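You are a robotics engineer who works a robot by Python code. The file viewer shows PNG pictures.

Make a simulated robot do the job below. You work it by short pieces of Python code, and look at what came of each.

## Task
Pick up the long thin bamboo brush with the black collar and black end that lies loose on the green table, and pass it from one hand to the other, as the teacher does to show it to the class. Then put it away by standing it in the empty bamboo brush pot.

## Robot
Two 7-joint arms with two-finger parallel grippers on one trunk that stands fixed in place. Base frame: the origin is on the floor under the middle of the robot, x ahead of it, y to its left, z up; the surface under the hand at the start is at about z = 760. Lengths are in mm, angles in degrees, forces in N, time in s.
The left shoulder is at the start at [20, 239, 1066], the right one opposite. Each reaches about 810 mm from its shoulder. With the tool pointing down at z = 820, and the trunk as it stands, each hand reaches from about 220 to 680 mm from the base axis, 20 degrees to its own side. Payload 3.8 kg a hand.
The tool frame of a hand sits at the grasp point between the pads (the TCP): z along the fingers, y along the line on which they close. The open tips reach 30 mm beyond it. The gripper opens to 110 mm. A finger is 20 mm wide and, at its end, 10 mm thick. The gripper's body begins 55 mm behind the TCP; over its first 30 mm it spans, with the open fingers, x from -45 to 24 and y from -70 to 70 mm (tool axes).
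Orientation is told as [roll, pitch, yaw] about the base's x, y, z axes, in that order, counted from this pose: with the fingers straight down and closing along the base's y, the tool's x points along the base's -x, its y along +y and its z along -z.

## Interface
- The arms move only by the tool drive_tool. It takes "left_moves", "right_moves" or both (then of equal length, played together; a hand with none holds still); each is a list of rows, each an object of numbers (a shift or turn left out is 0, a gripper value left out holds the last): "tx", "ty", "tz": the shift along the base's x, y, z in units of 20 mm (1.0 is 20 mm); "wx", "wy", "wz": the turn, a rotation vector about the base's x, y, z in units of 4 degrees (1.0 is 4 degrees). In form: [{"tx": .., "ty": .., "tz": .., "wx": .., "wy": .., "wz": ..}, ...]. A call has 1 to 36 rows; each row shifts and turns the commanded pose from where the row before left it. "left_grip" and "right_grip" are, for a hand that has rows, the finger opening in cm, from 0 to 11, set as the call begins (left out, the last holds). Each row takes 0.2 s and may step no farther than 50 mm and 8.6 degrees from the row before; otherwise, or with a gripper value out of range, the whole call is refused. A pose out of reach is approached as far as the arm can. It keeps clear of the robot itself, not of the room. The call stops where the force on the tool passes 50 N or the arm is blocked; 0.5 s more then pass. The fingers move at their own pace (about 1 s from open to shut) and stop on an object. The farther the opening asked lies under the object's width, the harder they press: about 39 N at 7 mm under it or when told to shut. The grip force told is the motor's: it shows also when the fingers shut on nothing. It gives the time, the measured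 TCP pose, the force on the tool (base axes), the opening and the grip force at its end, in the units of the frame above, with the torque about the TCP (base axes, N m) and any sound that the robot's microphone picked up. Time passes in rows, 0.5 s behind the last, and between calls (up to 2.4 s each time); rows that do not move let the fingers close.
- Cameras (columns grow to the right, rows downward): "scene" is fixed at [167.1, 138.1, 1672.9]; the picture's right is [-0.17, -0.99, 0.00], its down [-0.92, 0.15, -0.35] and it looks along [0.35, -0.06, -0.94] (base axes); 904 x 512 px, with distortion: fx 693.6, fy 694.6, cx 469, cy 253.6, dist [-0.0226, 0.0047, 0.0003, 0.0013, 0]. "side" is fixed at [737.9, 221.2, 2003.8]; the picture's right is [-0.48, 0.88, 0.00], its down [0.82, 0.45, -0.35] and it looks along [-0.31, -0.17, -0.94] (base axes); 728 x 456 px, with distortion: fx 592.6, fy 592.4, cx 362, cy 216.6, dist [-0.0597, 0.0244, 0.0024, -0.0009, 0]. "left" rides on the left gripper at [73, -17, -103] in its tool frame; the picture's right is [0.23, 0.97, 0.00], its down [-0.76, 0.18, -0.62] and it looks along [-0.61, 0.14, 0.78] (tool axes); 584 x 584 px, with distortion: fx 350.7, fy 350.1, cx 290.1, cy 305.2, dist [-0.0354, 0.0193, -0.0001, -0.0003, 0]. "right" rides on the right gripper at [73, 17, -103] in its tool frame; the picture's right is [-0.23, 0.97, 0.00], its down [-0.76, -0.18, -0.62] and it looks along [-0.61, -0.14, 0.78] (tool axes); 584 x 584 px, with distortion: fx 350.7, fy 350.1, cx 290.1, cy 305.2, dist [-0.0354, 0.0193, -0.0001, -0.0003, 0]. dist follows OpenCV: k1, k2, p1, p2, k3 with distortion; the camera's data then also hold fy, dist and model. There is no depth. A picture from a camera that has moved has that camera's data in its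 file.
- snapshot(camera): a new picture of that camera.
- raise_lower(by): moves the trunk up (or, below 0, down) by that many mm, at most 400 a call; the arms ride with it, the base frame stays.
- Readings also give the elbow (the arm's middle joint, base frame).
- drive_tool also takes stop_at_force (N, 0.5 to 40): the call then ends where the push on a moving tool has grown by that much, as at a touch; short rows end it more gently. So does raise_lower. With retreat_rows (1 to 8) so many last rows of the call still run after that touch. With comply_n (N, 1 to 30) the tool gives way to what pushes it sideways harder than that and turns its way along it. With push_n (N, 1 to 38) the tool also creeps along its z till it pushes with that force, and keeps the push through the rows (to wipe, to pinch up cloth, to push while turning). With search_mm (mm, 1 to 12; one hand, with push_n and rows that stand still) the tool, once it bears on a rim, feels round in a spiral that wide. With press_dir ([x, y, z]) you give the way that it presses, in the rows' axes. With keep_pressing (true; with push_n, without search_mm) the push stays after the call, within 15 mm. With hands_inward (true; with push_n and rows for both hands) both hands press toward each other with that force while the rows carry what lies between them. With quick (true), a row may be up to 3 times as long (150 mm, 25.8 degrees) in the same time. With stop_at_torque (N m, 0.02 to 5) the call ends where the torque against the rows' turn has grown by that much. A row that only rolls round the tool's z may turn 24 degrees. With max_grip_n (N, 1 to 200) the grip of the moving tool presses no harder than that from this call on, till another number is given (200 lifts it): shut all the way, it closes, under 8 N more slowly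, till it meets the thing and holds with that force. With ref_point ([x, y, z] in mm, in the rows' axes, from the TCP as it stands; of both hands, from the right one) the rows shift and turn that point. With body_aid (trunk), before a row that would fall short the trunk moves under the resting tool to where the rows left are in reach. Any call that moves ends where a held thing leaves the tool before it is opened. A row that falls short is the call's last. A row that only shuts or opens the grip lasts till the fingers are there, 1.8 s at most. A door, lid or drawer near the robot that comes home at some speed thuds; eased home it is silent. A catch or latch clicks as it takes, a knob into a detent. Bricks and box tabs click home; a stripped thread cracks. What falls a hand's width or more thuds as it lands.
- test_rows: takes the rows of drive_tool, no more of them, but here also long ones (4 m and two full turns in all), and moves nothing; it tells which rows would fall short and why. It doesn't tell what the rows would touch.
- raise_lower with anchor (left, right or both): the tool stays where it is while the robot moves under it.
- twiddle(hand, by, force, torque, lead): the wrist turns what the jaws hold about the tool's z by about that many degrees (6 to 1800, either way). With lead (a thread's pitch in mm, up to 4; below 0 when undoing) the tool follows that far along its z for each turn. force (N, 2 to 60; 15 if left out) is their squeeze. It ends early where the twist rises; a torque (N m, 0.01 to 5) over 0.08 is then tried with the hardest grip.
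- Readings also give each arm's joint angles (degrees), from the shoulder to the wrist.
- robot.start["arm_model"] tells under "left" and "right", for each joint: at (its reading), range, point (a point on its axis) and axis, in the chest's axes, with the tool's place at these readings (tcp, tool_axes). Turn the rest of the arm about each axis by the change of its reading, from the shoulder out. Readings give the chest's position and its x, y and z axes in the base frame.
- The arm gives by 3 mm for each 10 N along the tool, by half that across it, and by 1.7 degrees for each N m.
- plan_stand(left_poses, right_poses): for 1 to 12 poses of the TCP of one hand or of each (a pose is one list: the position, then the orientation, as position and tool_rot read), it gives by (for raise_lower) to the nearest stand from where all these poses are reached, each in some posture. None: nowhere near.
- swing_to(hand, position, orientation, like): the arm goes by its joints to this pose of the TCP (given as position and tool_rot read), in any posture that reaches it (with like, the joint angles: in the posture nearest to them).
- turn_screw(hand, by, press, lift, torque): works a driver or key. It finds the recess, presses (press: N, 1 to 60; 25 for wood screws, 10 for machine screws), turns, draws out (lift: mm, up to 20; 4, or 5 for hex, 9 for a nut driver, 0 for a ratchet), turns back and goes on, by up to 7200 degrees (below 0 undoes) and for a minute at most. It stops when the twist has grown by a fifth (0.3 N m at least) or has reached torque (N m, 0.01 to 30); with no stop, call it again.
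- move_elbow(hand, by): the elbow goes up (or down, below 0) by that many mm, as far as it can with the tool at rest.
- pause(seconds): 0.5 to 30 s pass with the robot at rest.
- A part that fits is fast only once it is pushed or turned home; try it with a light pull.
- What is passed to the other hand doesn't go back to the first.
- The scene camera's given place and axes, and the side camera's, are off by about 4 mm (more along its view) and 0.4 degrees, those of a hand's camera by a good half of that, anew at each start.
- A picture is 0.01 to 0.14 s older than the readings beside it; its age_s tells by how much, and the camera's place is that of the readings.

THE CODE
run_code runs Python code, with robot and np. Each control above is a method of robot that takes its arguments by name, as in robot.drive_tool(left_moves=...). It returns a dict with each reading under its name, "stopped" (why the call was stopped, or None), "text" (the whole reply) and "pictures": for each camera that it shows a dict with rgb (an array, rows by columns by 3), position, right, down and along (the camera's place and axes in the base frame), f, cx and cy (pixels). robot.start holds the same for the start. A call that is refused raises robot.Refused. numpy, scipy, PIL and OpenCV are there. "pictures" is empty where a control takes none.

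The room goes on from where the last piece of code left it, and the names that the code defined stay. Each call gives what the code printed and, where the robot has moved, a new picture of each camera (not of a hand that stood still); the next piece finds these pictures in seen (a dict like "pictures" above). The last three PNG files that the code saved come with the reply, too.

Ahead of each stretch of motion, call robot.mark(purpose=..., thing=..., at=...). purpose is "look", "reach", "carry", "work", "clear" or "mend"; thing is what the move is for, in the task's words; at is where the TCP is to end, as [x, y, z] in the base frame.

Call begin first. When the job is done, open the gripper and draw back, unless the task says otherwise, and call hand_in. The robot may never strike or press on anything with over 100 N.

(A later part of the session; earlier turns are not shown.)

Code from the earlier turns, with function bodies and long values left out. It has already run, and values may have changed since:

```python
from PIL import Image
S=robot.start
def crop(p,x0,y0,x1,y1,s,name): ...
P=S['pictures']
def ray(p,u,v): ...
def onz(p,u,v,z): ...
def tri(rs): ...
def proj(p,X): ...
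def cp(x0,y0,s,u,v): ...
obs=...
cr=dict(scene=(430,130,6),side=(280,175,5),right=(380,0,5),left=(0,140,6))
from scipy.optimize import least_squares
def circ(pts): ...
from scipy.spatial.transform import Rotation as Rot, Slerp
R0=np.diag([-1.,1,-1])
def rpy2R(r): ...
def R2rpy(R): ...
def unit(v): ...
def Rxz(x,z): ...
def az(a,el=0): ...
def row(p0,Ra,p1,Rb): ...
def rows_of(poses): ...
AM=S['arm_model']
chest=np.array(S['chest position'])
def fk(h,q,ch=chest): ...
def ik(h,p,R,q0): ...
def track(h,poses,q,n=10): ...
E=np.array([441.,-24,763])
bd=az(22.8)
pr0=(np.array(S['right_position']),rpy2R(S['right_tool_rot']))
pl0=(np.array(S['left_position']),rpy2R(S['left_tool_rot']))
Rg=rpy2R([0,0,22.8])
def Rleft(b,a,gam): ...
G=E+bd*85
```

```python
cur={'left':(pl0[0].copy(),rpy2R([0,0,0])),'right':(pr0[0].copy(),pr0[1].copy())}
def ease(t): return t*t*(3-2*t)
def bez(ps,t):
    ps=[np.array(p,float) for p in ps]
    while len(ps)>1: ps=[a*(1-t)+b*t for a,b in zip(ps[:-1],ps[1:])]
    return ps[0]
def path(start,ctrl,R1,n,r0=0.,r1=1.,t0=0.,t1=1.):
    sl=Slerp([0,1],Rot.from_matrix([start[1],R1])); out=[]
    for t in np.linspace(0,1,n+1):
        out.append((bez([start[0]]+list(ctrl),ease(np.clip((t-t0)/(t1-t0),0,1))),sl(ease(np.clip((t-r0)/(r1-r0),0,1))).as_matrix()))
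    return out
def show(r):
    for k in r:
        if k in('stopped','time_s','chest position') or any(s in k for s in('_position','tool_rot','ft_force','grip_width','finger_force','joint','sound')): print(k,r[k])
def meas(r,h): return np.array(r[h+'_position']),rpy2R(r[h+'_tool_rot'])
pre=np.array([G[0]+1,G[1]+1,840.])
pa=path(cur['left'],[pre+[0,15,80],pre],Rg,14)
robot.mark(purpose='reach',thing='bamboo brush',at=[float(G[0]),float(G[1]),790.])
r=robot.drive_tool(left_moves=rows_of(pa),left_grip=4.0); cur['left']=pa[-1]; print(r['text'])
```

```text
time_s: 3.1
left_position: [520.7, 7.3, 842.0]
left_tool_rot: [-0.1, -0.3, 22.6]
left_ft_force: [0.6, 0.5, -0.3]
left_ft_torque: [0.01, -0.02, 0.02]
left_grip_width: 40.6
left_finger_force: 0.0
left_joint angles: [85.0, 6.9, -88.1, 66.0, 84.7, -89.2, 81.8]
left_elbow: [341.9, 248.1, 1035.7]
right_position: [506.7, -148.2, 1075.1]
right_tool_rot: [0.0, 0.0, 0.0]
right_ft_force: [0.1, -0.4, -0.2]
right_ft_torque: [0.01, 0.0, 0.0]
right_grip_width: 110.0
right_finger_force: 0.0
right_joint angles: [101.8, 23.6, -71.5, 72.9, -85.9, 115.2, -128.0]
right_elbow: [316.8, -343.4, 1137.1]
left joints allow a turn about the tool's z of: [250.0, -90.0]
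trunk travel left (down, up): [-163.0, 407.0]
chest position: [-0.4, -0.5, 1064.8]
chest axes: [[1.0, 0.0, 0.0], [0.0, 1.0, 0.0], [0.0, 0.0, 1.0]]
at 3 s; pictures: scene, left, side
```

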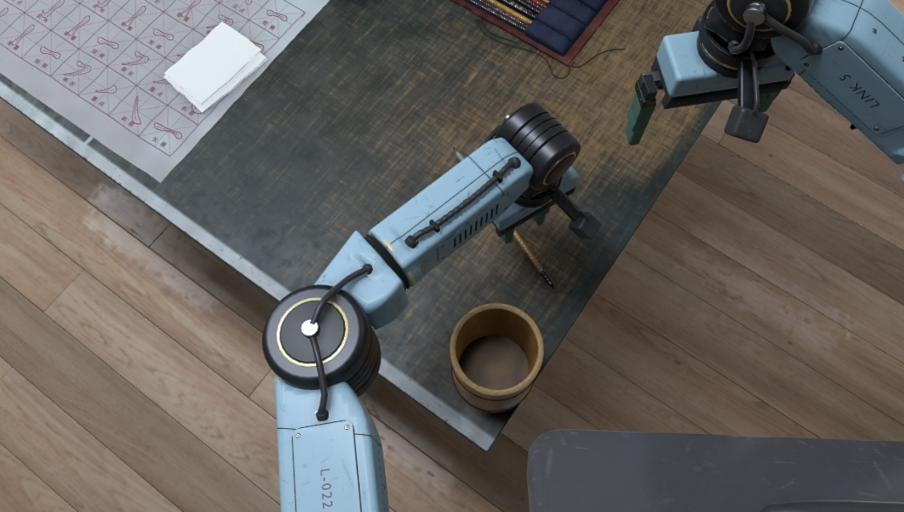

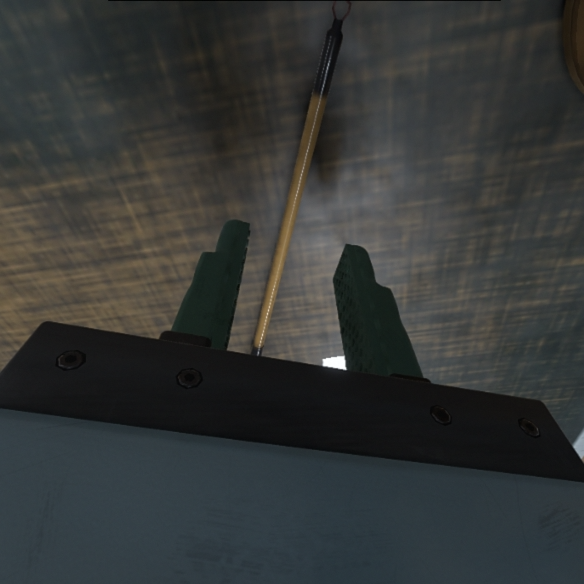

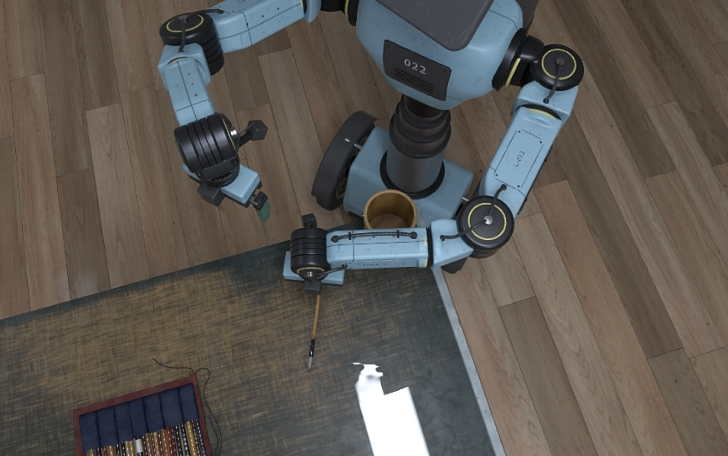

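```python
L1=seen['left']; r1=r
print({k:v for k,v in L1.items() if k!='rgb'})
crop(L1,280,0,380,130,7,'a.png'); crop(L1,190,200,410,380,5,'b.png')
p,R=meas(r,'left')
for sy in(-1,1):
    for sx in (-1,1): print(sy,sx,proj(L1,p+R@[10*sx,20.3*sy,30]))
```

```text
{'position': array([459. , -36.5, 943.6]), 'right': array([-0.6,  0.8, -0. ]), 'down': array([0.6, 0.5, 0.6]), 'along': array([ 0.5,  0.4, -0.8]), 'f': 350.7, 'cx': 290.1, 'cy': 305.2, 'fy': 350.1, 'dist': array([-0.,  0., -0., -0.,  0.]), 'model': 'radial', 'age_s': 0.05}
-1 -1 [[238.7 260.7]]
-1 1 [[245.7 219.2]]
1 -1 [[327.6 278.3]]
1 1 [[341.6 239.9]]
at 3 s; pictures: a.png, b.png
```

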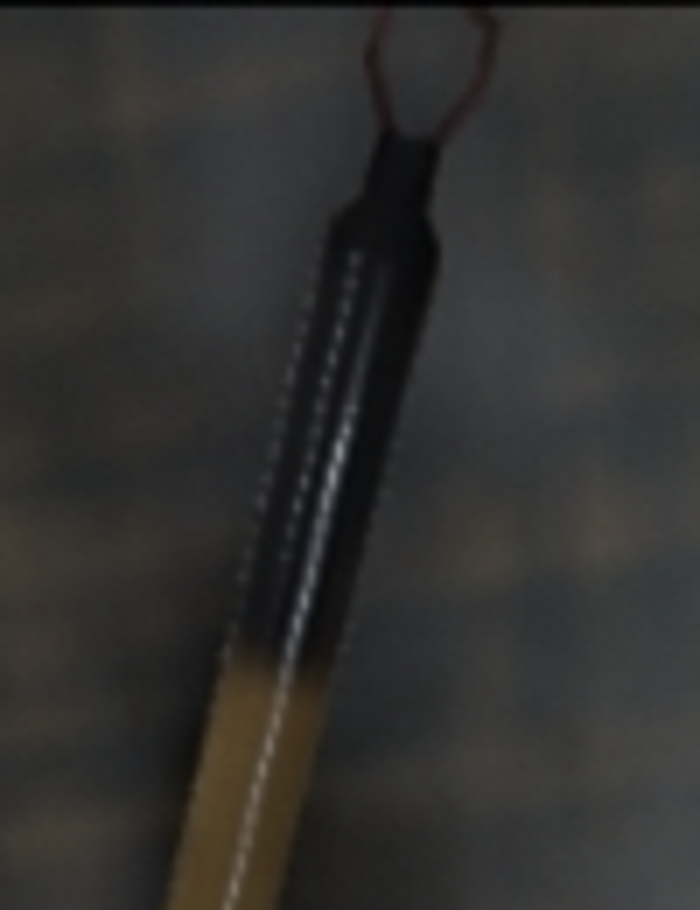

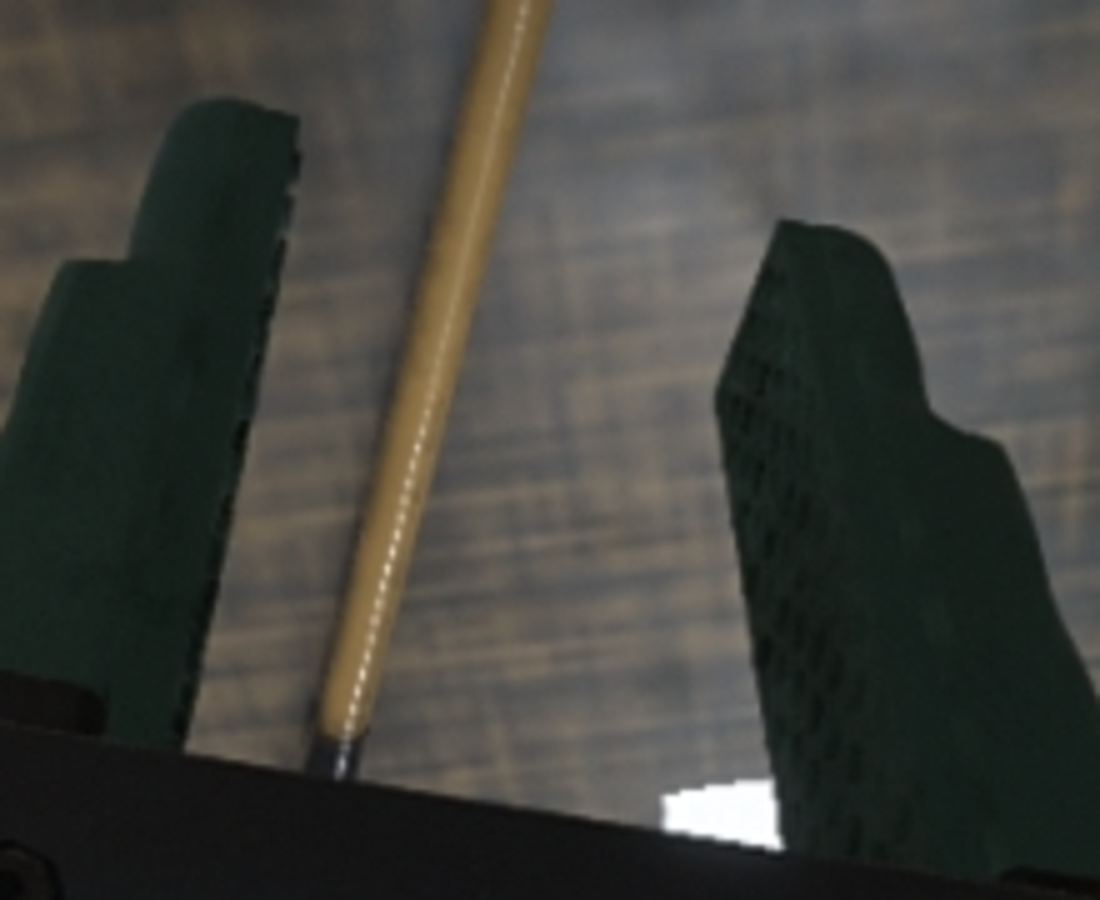

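```python
offL=np.array([4.5,2.3])
new={'end':cp(280,0,7,412,137),'end start':cp(280,0,7,278,668),'collar bottom':cp(190,200,5,341,737)}
for n,uv in new.items():
    rs={k:ray(P[k],*(np.array(cp(*cr[k],*v))-(offL*.5 if k=='left' else 0))) for k,v in obs[n].items() if k!='side'}
    rn=ray(L1,*(np.array(uv)-offL))
    print(n,tri(list(rs.values())+[rn]), tri([rs['right'],rn]), tri([rs['left'],rn]) if 'left' in rs else '')
    for z in (760,764.3):
        X=onz(L1,*(np.array(uv)-offL),z); print('   ',z,X,R.T@(X-p))
print('dia',np.linalg.norm(onz(L1,*cp(280,0,7,222,660),764)-onz(L1,*cp(280,0,7,330,685),764)))
```

```text
end (array([442.5, -23.8, 755.8]), [2.4, 2.5, 3.2]) (array([443.4, -23.1, 756.4]), [2.6, 2.6]) 
    760 [446.  -24.4 760. ] [81.6 -0.4 81.6]
    764.3 [446.3 -24.7 764.3] [81.4 -0.8 77.3]
end start (array([468.2, -13.3, 757.2]), [2.9, 2.1, 3.8]) (array([468.6, -14.8, 768.2]), [2.5, 2.5]) 
    760 [471.8 -14.  760. ] [53.8 -0.7 81.7]
    764.3 [471.5 -14.5 764.3] [54.2 -1.1 77.4]
collar bottom (array([620.5,  50.4, 761.2]), [4.1, 0.9, 2.0, 3.5]) (array([615.3,  45.5, 771.5]), [1.1, 1.1]) (array([624.3,  49.8, 759.7]), [1.1, 1.1])
    760 [625.5  49.7 760. ] [-112.6   -0.9   82.6]
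    764.3 [621.6  47.7 764.3] [-108.3   -1.3   78.3]
dia 7.099211974615251
at 3 s; pictures: none, as the robot has not moved
```

```python
rows=[dict(tz=-5/20,ty=-0.1/20)]*8+[dict(tz=-3/20),dict(tz=-2/20)]+[dict(tz=-1.2/20)]*12
r=robot.drive_tool(left_moves=rows,stop_at_force=2.5); show(r); print(r['text'][:400])
```

```text
stopped stopped in row 17 (left hand): the force on the tool changed by as much as was asked; the commanded pose now lies on the row's line, as far along as the tool got
time_s 7.1
left_position [520.8, 7.6, 790.3]
left_tool_rot [-0.1, -0.2, 22.6]
left_ft_force [0.4, -0.1, -0.2]
left_grip_width 40.6
left_finger_force 0.0
left_joint angles [80.1, 6.1, -89.6, 63.8, 81.2, -85.1, 80.8]
right_position [506.6, -148.3, 1075.1]
right_tool_rot [0.0, 0.0, 0.0]
right_ft_force [-0.9, 0.1, 0.4]
right_grip_width 110.0
right_finger_force 0.1
right_joint angles [101.8, 23.6, -71.5, 72.9, -85.9, 115.2, -128.0]
left joints allow a turn about the tool's z of [250.0, -90.0]
chest position [-0.5, -0.5, 1064.8]
time_s: 7.1
left_position: [520.8, 7.6, 790.3]
left_tool_rot: [-0.1, -0.2, 22.6]
left_ft_force: [0.4, -0.1, -0.2]
left_ft_torque: [-0.05, 0.01, 0.02]
left_grip_width: 40.6
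left_finger_force: 0.0
left_joint angles: [80.1, 6.1, -89.6, 63.8, 81.2, -85.1, 80.8]
left_elbow: [339.7, 240.2, 1007.8]
right_position: [506.6, -148.3, 1075.1]
right_tool_rot: [0.0, 0.0, 0.0]
right_ft_force: [-0.9, 0.1, 0.4]
ri
at 7 s; pictures: scene, left, side
```

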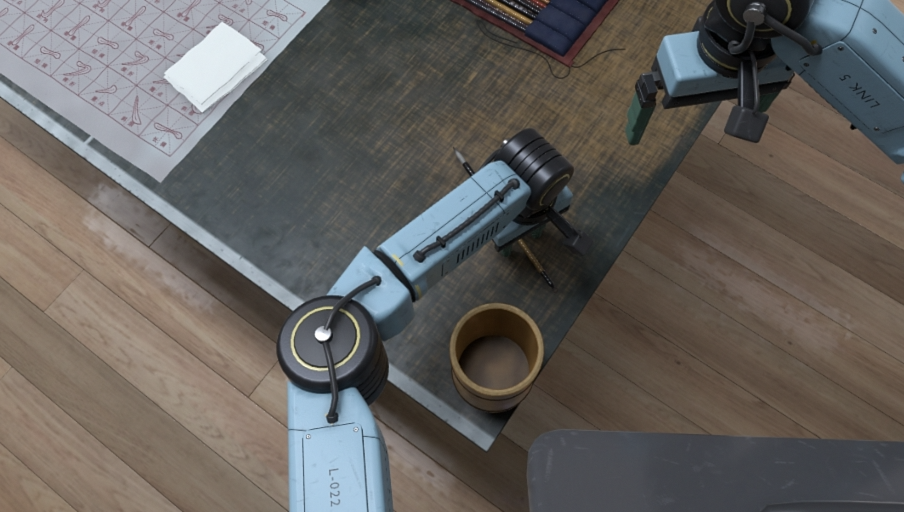

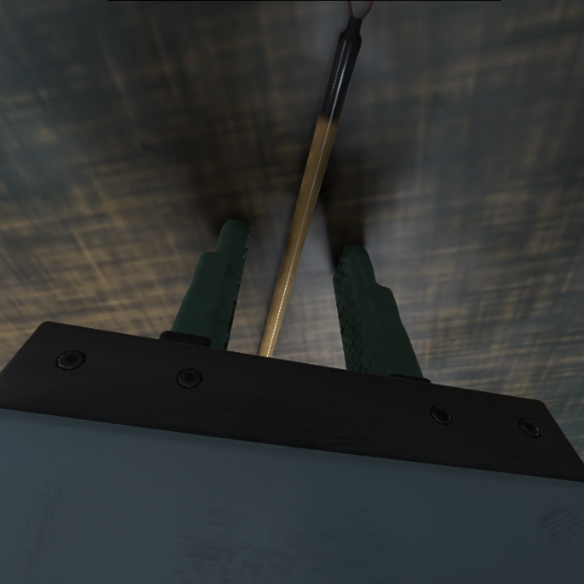

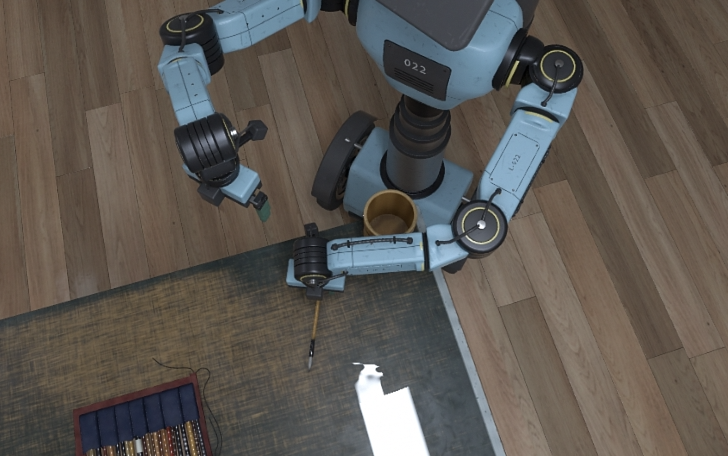

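```python
L2=seen['left']
r=robot.drive_tool(left_moves=[dict()],left_grip=0,max_grip_n=20); show(r)
```

```text
stopped None
time_s 9.2
left_position [520.8, 7.6, 790.3]
left_tool_rot [-0.1, -0.2, 22.6]
left_ft_force [-0.7, -0.2, -0.1]
left_grip_width 6.0
left_finger_force 20.1
left_joint angles [80.1, 6.1, -89.6, 63.8, 81.2, -85.1, 80.8]
right_position [506.7, -148.3, 1075.1]
right_tool_rot [0.0, 0.0, 0.0]
right_ft_force [-0.6, -0.8, -0.1]
right_grip_width 110.0
right_finger_force 0.1
right_joint angles [101.8, 23.6, -71.5, 72.9, -85.9, 115.2, -128.0]
left joints allow a turn about the tool's z of [250.0, -90.0]
chest position [-0.4, -0.5, 1064.8]
at 9 s; pictures: scene, left, side
```

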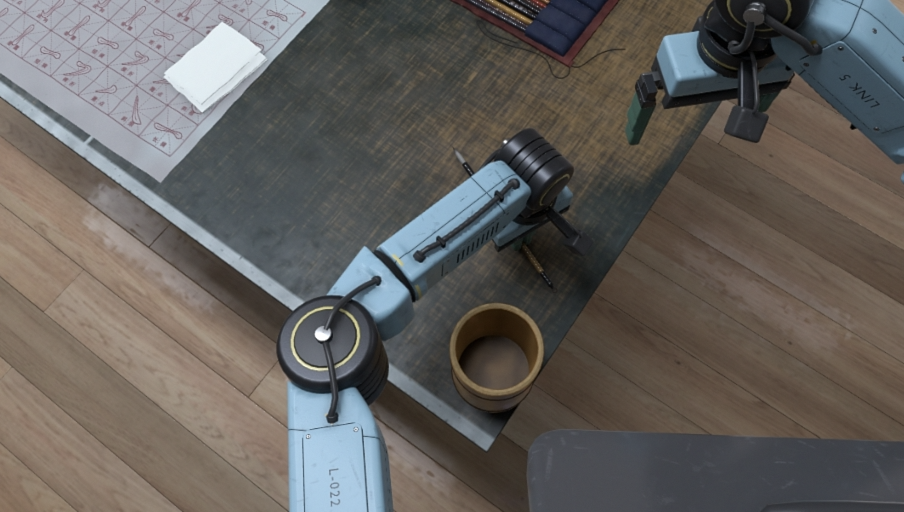

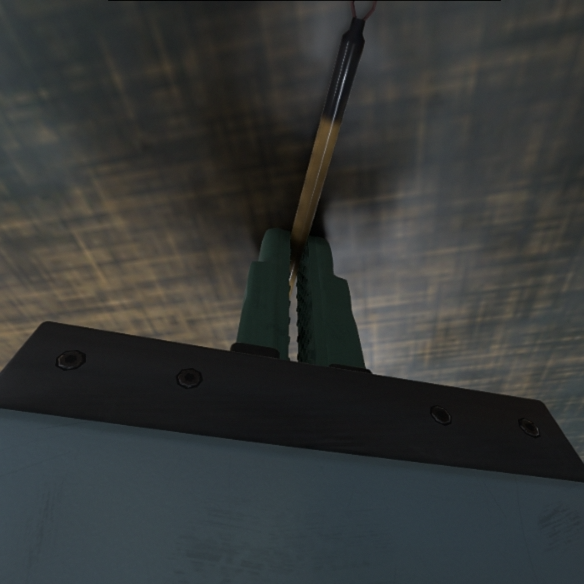

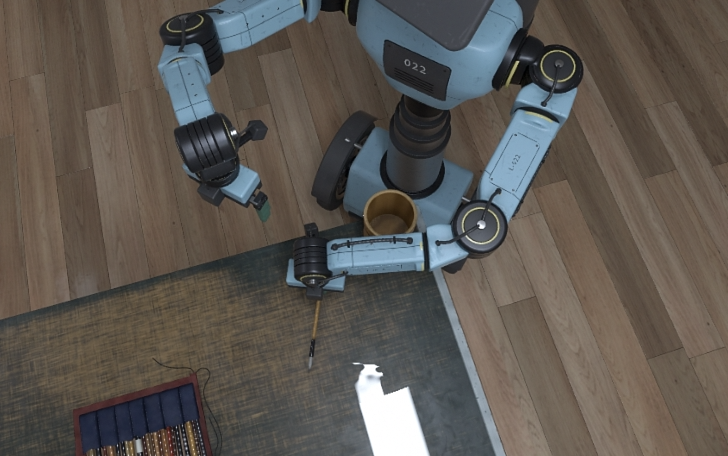

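```python
from scipy.spatial import cKDTree
L3=seen['left']; pg,Rgm=meas(r,'left')
for n,uv in [('end',(359,18)),('end start',(332,119))]:
    print(n,Rgm.T@(onz(L3,*(np.array(uv)-offL),764)-pg))
def box(x,y,z,s=8): 
    g=np.meshgrid(*[np.linspace(a,b,max(2,int((b-a)/s)+1)) for a,b in (x,y,z)]); return np.stack([k.ravel() for k in g],1)
def handpts(h,w):
    cy=-17 if h=='left' else 17
    return np.vstack([box((-10,10),(w/2,w/2+14),(-55,30),5),box((-10,10),(-w/2-14,-w/2),(-55,30),5),box((-45,24),(-70,70),(-125,-55)),box((20,98),(cy-22,cy+22),(-135,-85)),box((-60,60),(-60,60),(-235,-125),12),box((-75,-45),(-25,25),(-130,-85))])
potc=np.array([341,76.]); th=np.linspace(0,2*np.pi,60)
pot=np.vstack([np.c_[potc[0]+rr*np.cos(th),potc[1]+rr*np.sin(th),np.full(60,z)] for z in np.linspace(760,885,14) for rr in(47.5,55)])
def W(pose,pts): return pts@pose[1].T+pose[0]
def dmin(a,b): return cKDTree(a).query(b)[0].min()
brL=np.c_[np.linspace(-176,92,60),np.zeros(60),np.full(60,26.5)]
cur['left']=(pg,Rgm)
a1,el,a2,af,gam=-20,60,80,70,22
b=az(a1,el); Hp=np.array([520,60,975.]); R1=Rxz(-b,az(a1,-45)); R2=Rleft(b,a2,gam)
pL=Hp-26.5*R1[:,2]; gR=Hp+90*b; pR=gR-85*R2[:,2]
n=28
paL=path(cur['left'],[pg+[0,0,130],pL],R1,n,r0=0.2)
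paR=path(cur['right'],[pR-50*R2[:,2],pR],R2,n)
for i in range(0,n+1,2):
    A=W(paL[i],handpts('left',6));B=W(paR[i],handpts('right',110 if i<4 else 45));C=W(paL[i],brL)
    print(i,paL[i][0],paR[i][0],'LR %.0f Lpot %.0f brushR %.0f brushz %.0f'%(dmin(A,B),dmin(A,pot),dmin(B,C),C[:,2].min()))
print(max(np.linalg.norm([q['wx'],q['wy'],q['wz']])*4 for q in rows_of(paR)))
print(robot.test_rows(left_moves=rows_of(paL),right_moves=rows_of(paR))['text'])
```

```text
end [80.9 -0.7 26. ]
end start [54.2 -0.6 26.1]
0 [520.8   7.6 790.3] [ 506.7 -148.3 1075.1] LR 24 Lpot 60 brushR 290 brushz 763
2 [520.8   7.6 794.1] [ 508.2 -146.5 1075.5] LR 20 Lpot 62 brushR 288 brushz 767
4 [520.7   7.8 804.5] [ 512.3 -141.4 1076.4] LR 37 Lpot 68 brushR 287 brushz 778
6 [520.5   8.4 820.1] [ 518.4 -133.8 1077.6] LR 31 Lpot 76 brushR 274 brushz 793
8 [519.9  10.  839.4] [ 525.5 -124.1 1079. ] LR 29 Lpot 75 brushR 258 brushz 810
10 [518.9  12.7 860.8] [ 532.9 -113.1 1080.1] LR 30 Lpot 76 brushR 237 brushz 825
12 [517.3  16.9 883. ] [ 540.  -101.4 1080.8] LR 30 Lpot 77 brushR 210 brushz 838
14 [515.2  22.7 904.8] [ 546.3  -89.4 1081.1] LR 35 Lpot 74 brushR 178 brushz 850
16 [512.6  29.8 925.1] [ 551.4  -77.8 1080.7] LR 38 Lpot 72 brushR 141 brushz 860
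18 [509.6  37.8 943.4] [ 555.2  -66.9 1079.9] LR 41 Lpot 71 brushR 106 brushz 869
20 [506.4  46.3 958.9] [ 557.8  -57.3 1078.6] LR 44 Lpot 70 brushR 76 brushz 877
22 [503.4  54.5 971.3] [ 559.3  -49.2 1077.2] LR 52 Lpot 67 brushR 56 brushz 884
24 [500.8  61.4 980.5] [ 560.   -43.  1075.9] LR 65 Lpot 64 brushR 51 brushz 890
26 [499.1  66.1 986.3] [ 560.2  -39.  1074.9] LR 74 Lpot 62 brushR 51 brushz 894
28 [498.4  67.8 988.2] [ 560.3  -37.6 1074.6] LR 78 Lpot 61 brushR 52 brushz 895
7.21675126622189
every row is in reach
at 9 s; pictures: scene, side
```

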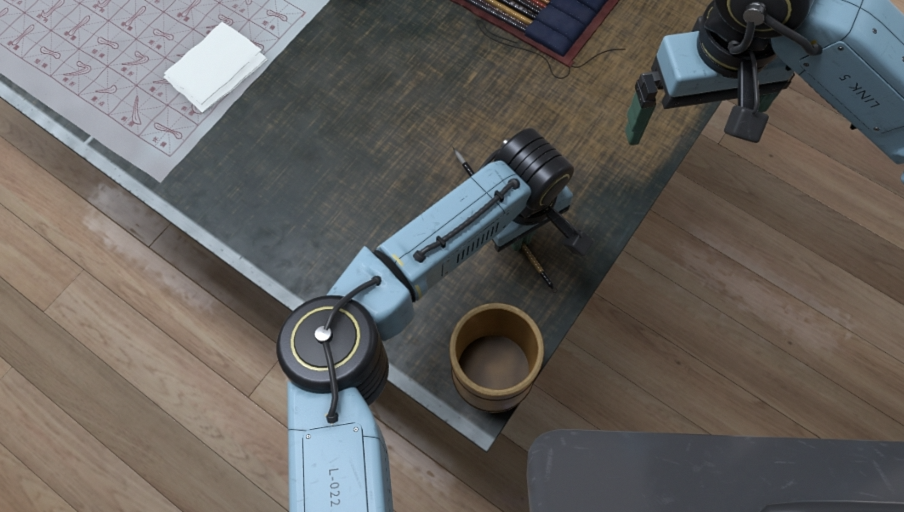

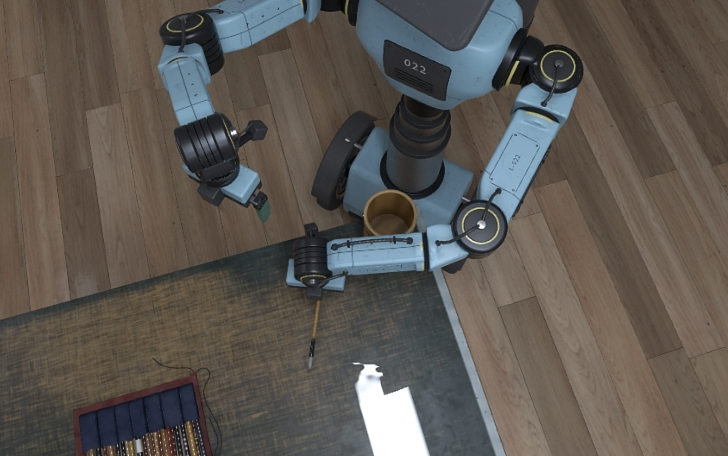

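```python
n=26
paL=path(cur['left'],[pg+[0,15,130],pL],R1,n,r0=0.15)
paR=path(cur['right'],[pR-70*R2[:,2],pR],R2,n,t0=0.3)
d=[(dmin(W(paL[i],handpts('left',6)),W(paR[i],handpts('right',110 if i<3 else 45))),dmin(W(paL[i],handpts('left',6)),pot),dmin(W(paR[i],handpts('right',45)),W(paL[i],brL))) for i in range(n+1)]
print(np.array(d).T)
assert np.array(d)[3:].min()>30
robot.mark(purpose='carry',thing='bamboo brush, held up to pass to the right hand',at=[float(v) for v in pL])
r=robot.drive_tool(left_moves=rows_of(paL),right_moves=rows_of(paR),right_grip=4.0); show(r)
cur['left']=paL[-1];cur['right']=paR[-1]; print(pL,pR,R2rpy(R1),R2rpy(R2))
```

```text
[[ 23.5  22.9  21.1  43.6  42.5  43.2  46.7  51.   56.5  62.3  67.1  71.
   69.7  67.1  72.6  77.6  76.5  73.9  71.1  66.   64.1  65.4  68.5  72.2
   75.4  77.2  77.8]
 [ 60.1  60.7  62.3  65.1  69.1  73.6  74.7  73.1  70.9  68.7  66.7  65.1
   64.1  63.8  64.   64.9  65.7  66.1  66.2  65.6  64.6  63.5  62.6  62.
   61.4  61.1  61. ]
 [299.1 298.2 295.7 291.6 286.4 280.6 274.8 268.3 260.8 252.7 243.5 232.7
  220.  205.1 188.4 170.1 151.1 131.6 111.6  93.9  79.4  69.1  62.5  57.
   54.   52.7  52.4]]
stopped stopped in row 20 (left hand): the held thing left the tool; the commanded pose is now the measured one
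time_s 13.6
left_position [505.5, 54.0, 965.8]
left_tool_rot [-5.6, -47.5, -7.4]
left_ft_force [0.3, -0.6, -0.3]
left_grip_width 0.4
left_finger_force 0.0
left_joint angles [94.8, 32.0, -90.0, 115.8, 49.1, -74.9, 80.1]
right_position [555.9, -75.4, 1082.6]
right_tool_rot [-38.0, 60.9, -121.3]
right_ft_force [0.1, 0.6, 0.3]
right_grip_width 39.7
right_finger_force 0.1
right_joint angles [94.6, 27.6, -79.7, 56.3, -30.0, 78.5, -52.1]
left joints allow a turn about the tool's z of [290.0, -160.0]
right joints allow a turn about the tool's z of [250.0, -130.0]
chest position [-1.5, -0.1, 1064.4]
[498.4  67.8 988.2] [ 560.3  -37.6 1074.6] [ -0. -60. -20.] [ -62.8   56.2 -158.2]
at 14 s; pictures: scene, right, left, side
```

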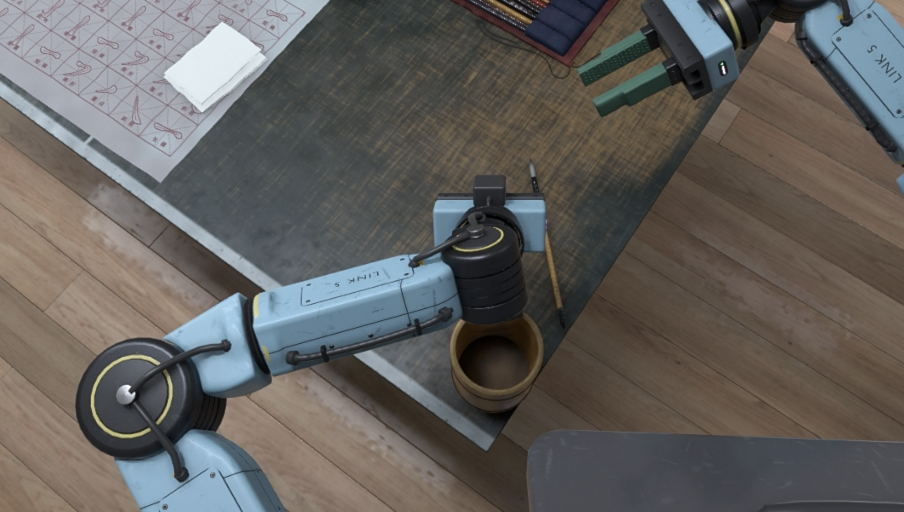

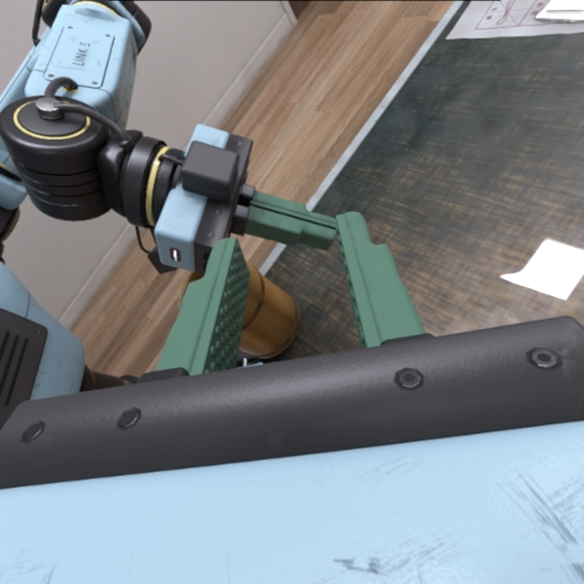

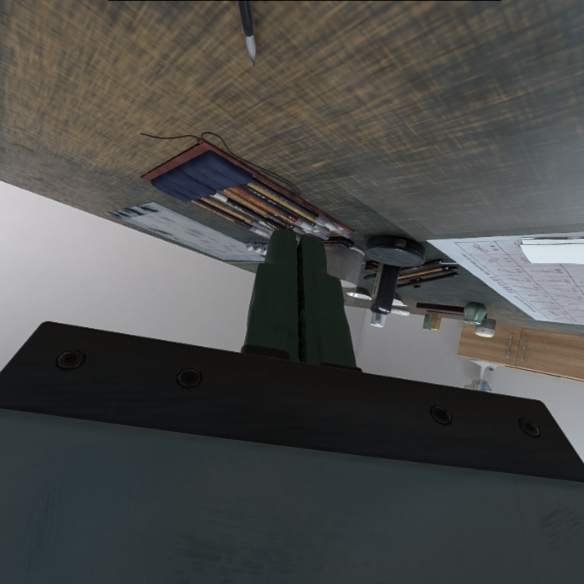

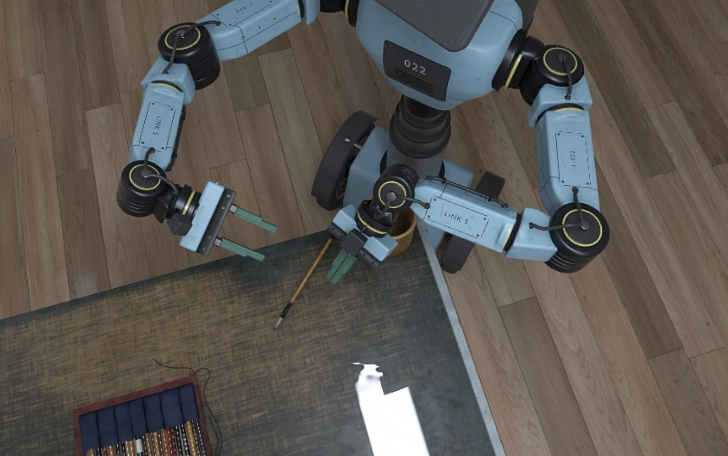

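```python
print(r['text'][-500:])
Q=dict(seen)
s2=robot.snapshot(camera='scene'); sc=s2['pictures']['scene']; print(s2.get('time_s'))
a=np.hstack([Q['scene']['rgb'][145:345,500:600],sc['rgb'][145:345,500:600]])
Image.fromarray(a).resize((1200,1200),Image.BICUBIC).save('a.png')
crop(Q['side'],255,215,365,345,8,'b.png')
g=(255*(L3['rgb']/255.)**0.55).astype(np.uint8)
Image.fromarray(g).crop((240,190,370,330)).resize((1040,1120),Image.BICUBIC).save('c.png')
```

```text
force: 0.1
right_joint angles: [94.6, 27.6, -79.7, 56.3, -30.0, 78.5, -52.1]
right_elbow: [317.7, -361.6, 1097.6]
left joints allow a turn about the tool's z of: [290.0, -160.0]
right joints allow a turn about the tool's z of: [250.0, -130.0]
trunk travel left (down, up): [-160.0, 410.0]
chest position: [-1.5, -0.1, 1064.4]
chest axes: [[1.0, 0.0, 0.0], [0.0, 1.0, 0.0001], [0.0, -0.0001, 1.0]]
stopped in row 20 (left hand): the held thing left the tool; the commanded pose is now the measured one
None
at 16 s; pictures: a.png, b.png, c.png
```

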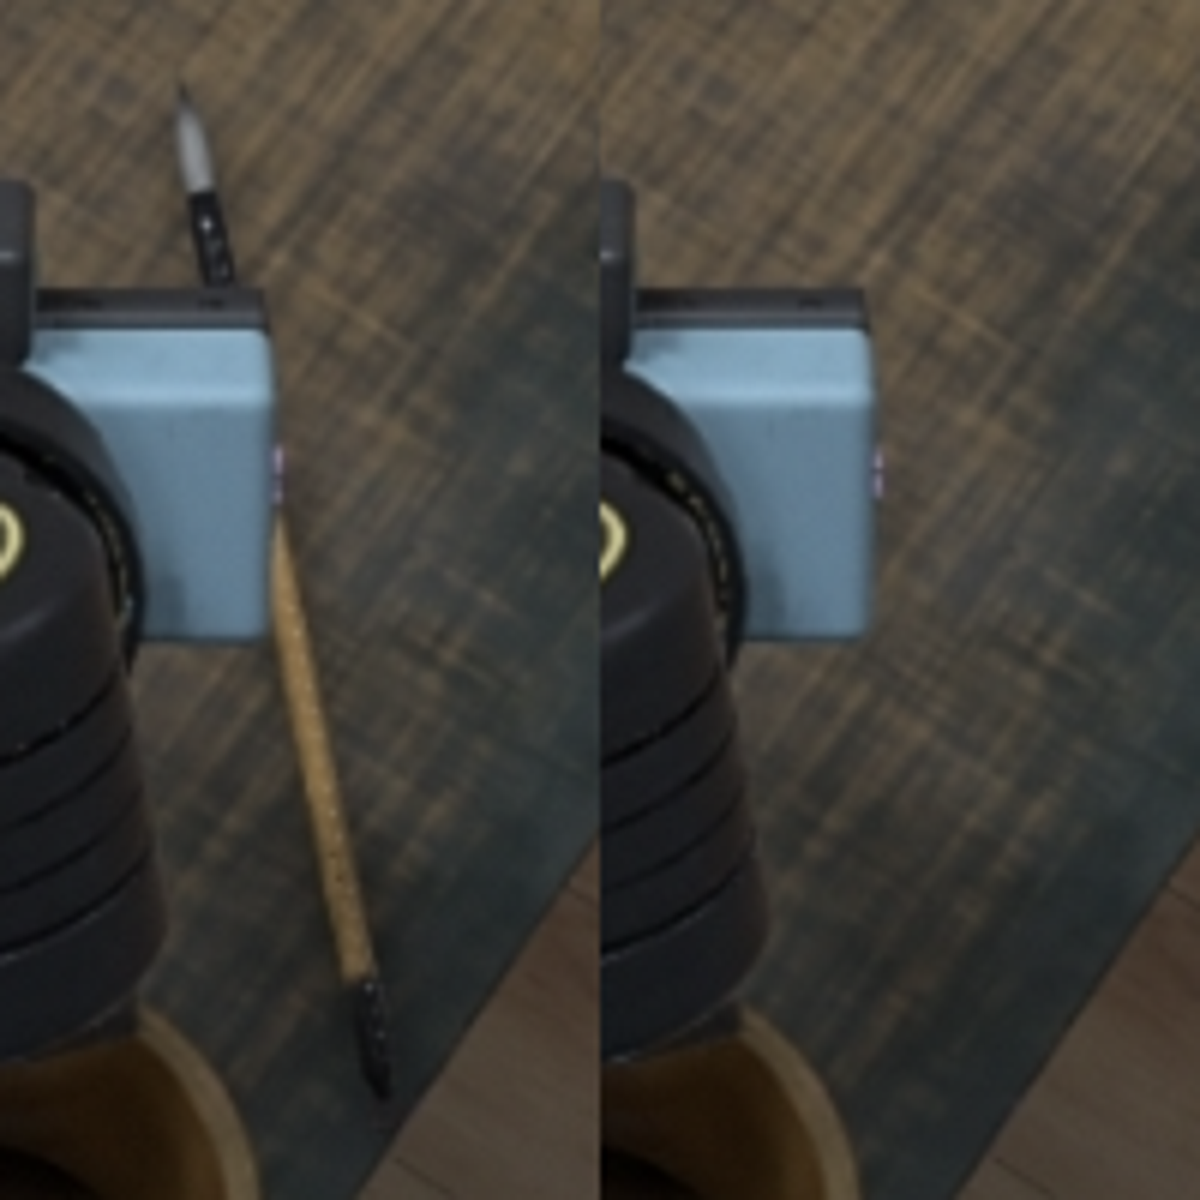

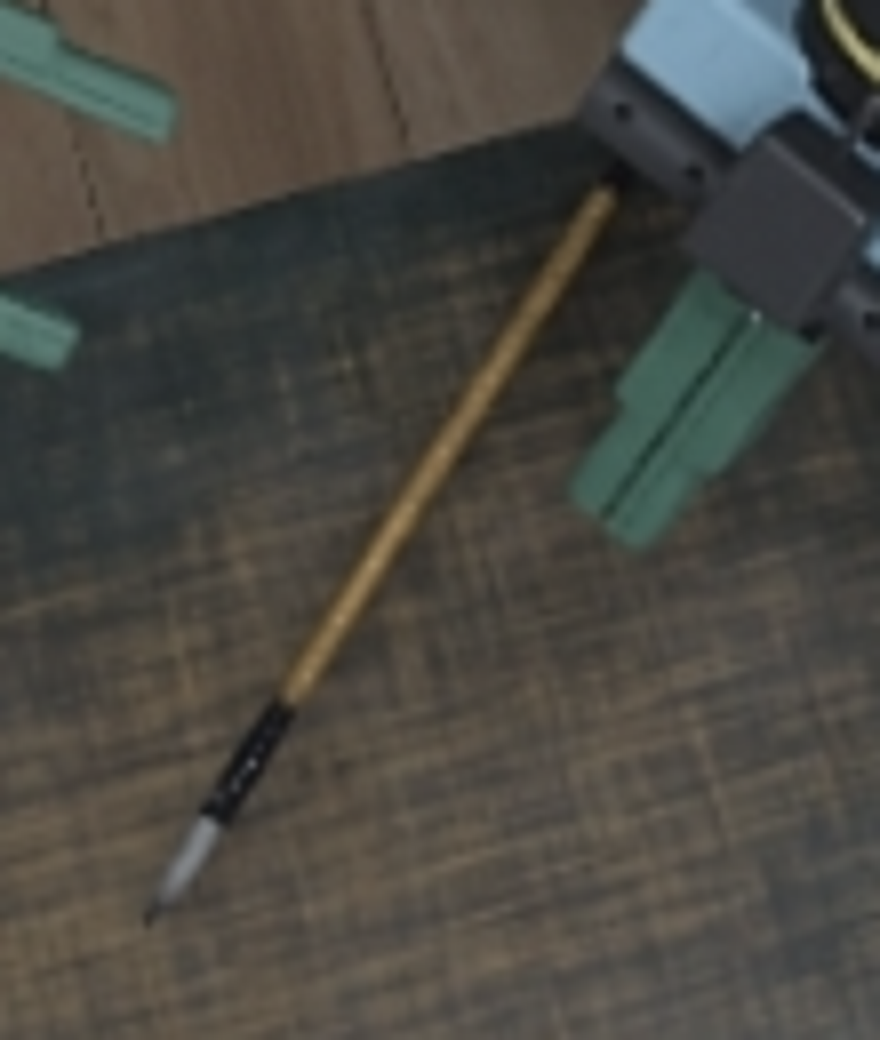

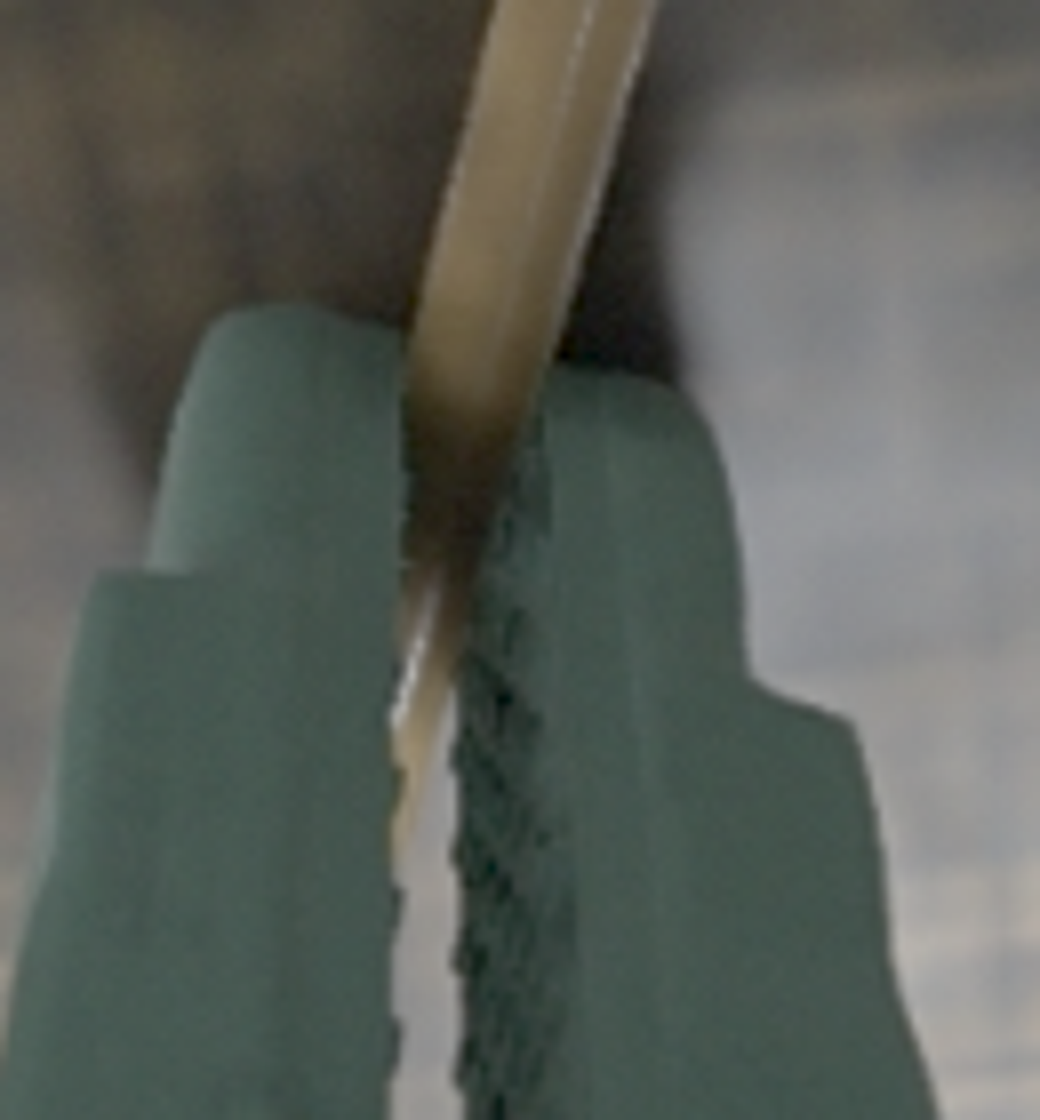

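```python
Q2={c:robot.snapshot(camera=c)['pictures'][c] for c in('scene','side','left','right')}
Image.fromarray(Q2['scene']['rgb']).save('a.png');Image.fromarray(Q2['side']['rgb']).save('b.png');Image.fromarray(np.hstack([Q2['left']['rgb'],Q2['right']['rgb']])).save('c.png')
```

```text
at 17 s; pictures: a.png, b.png, c.png
```

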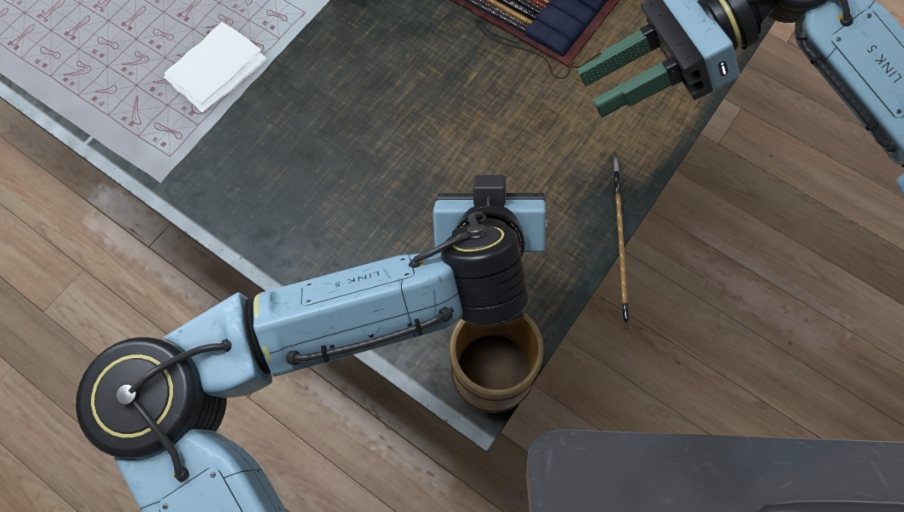

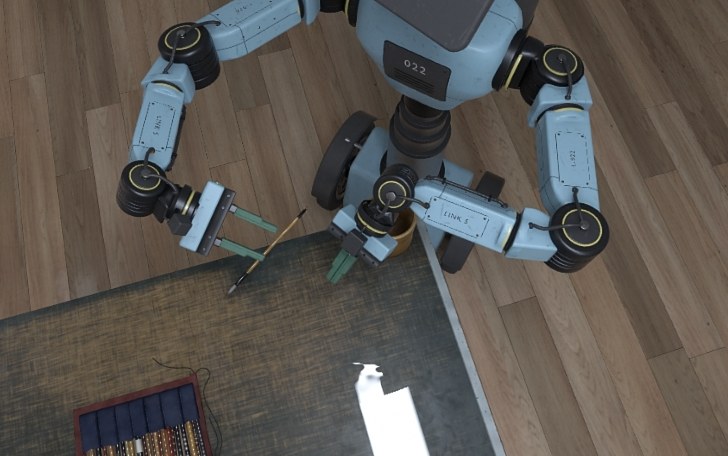

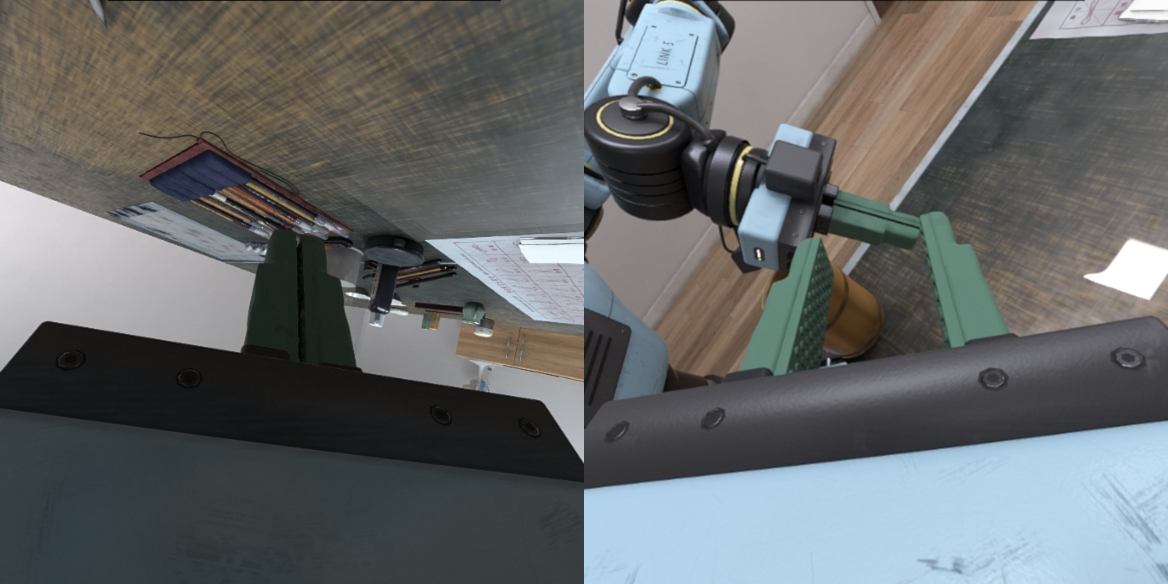

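```python
a=np.hstack([sc['rgb'][140:340,580:670],Q2['scene']['rgb'][140:340,580:670]])
Image.fromarray(a).resize((1080,1200),Image.BICUBIC).save('a.png')
crop(Q2['side'],215,195,325,305,8,'b.png')
```

```text
at 17 s; pictures: a.png, b.png
```

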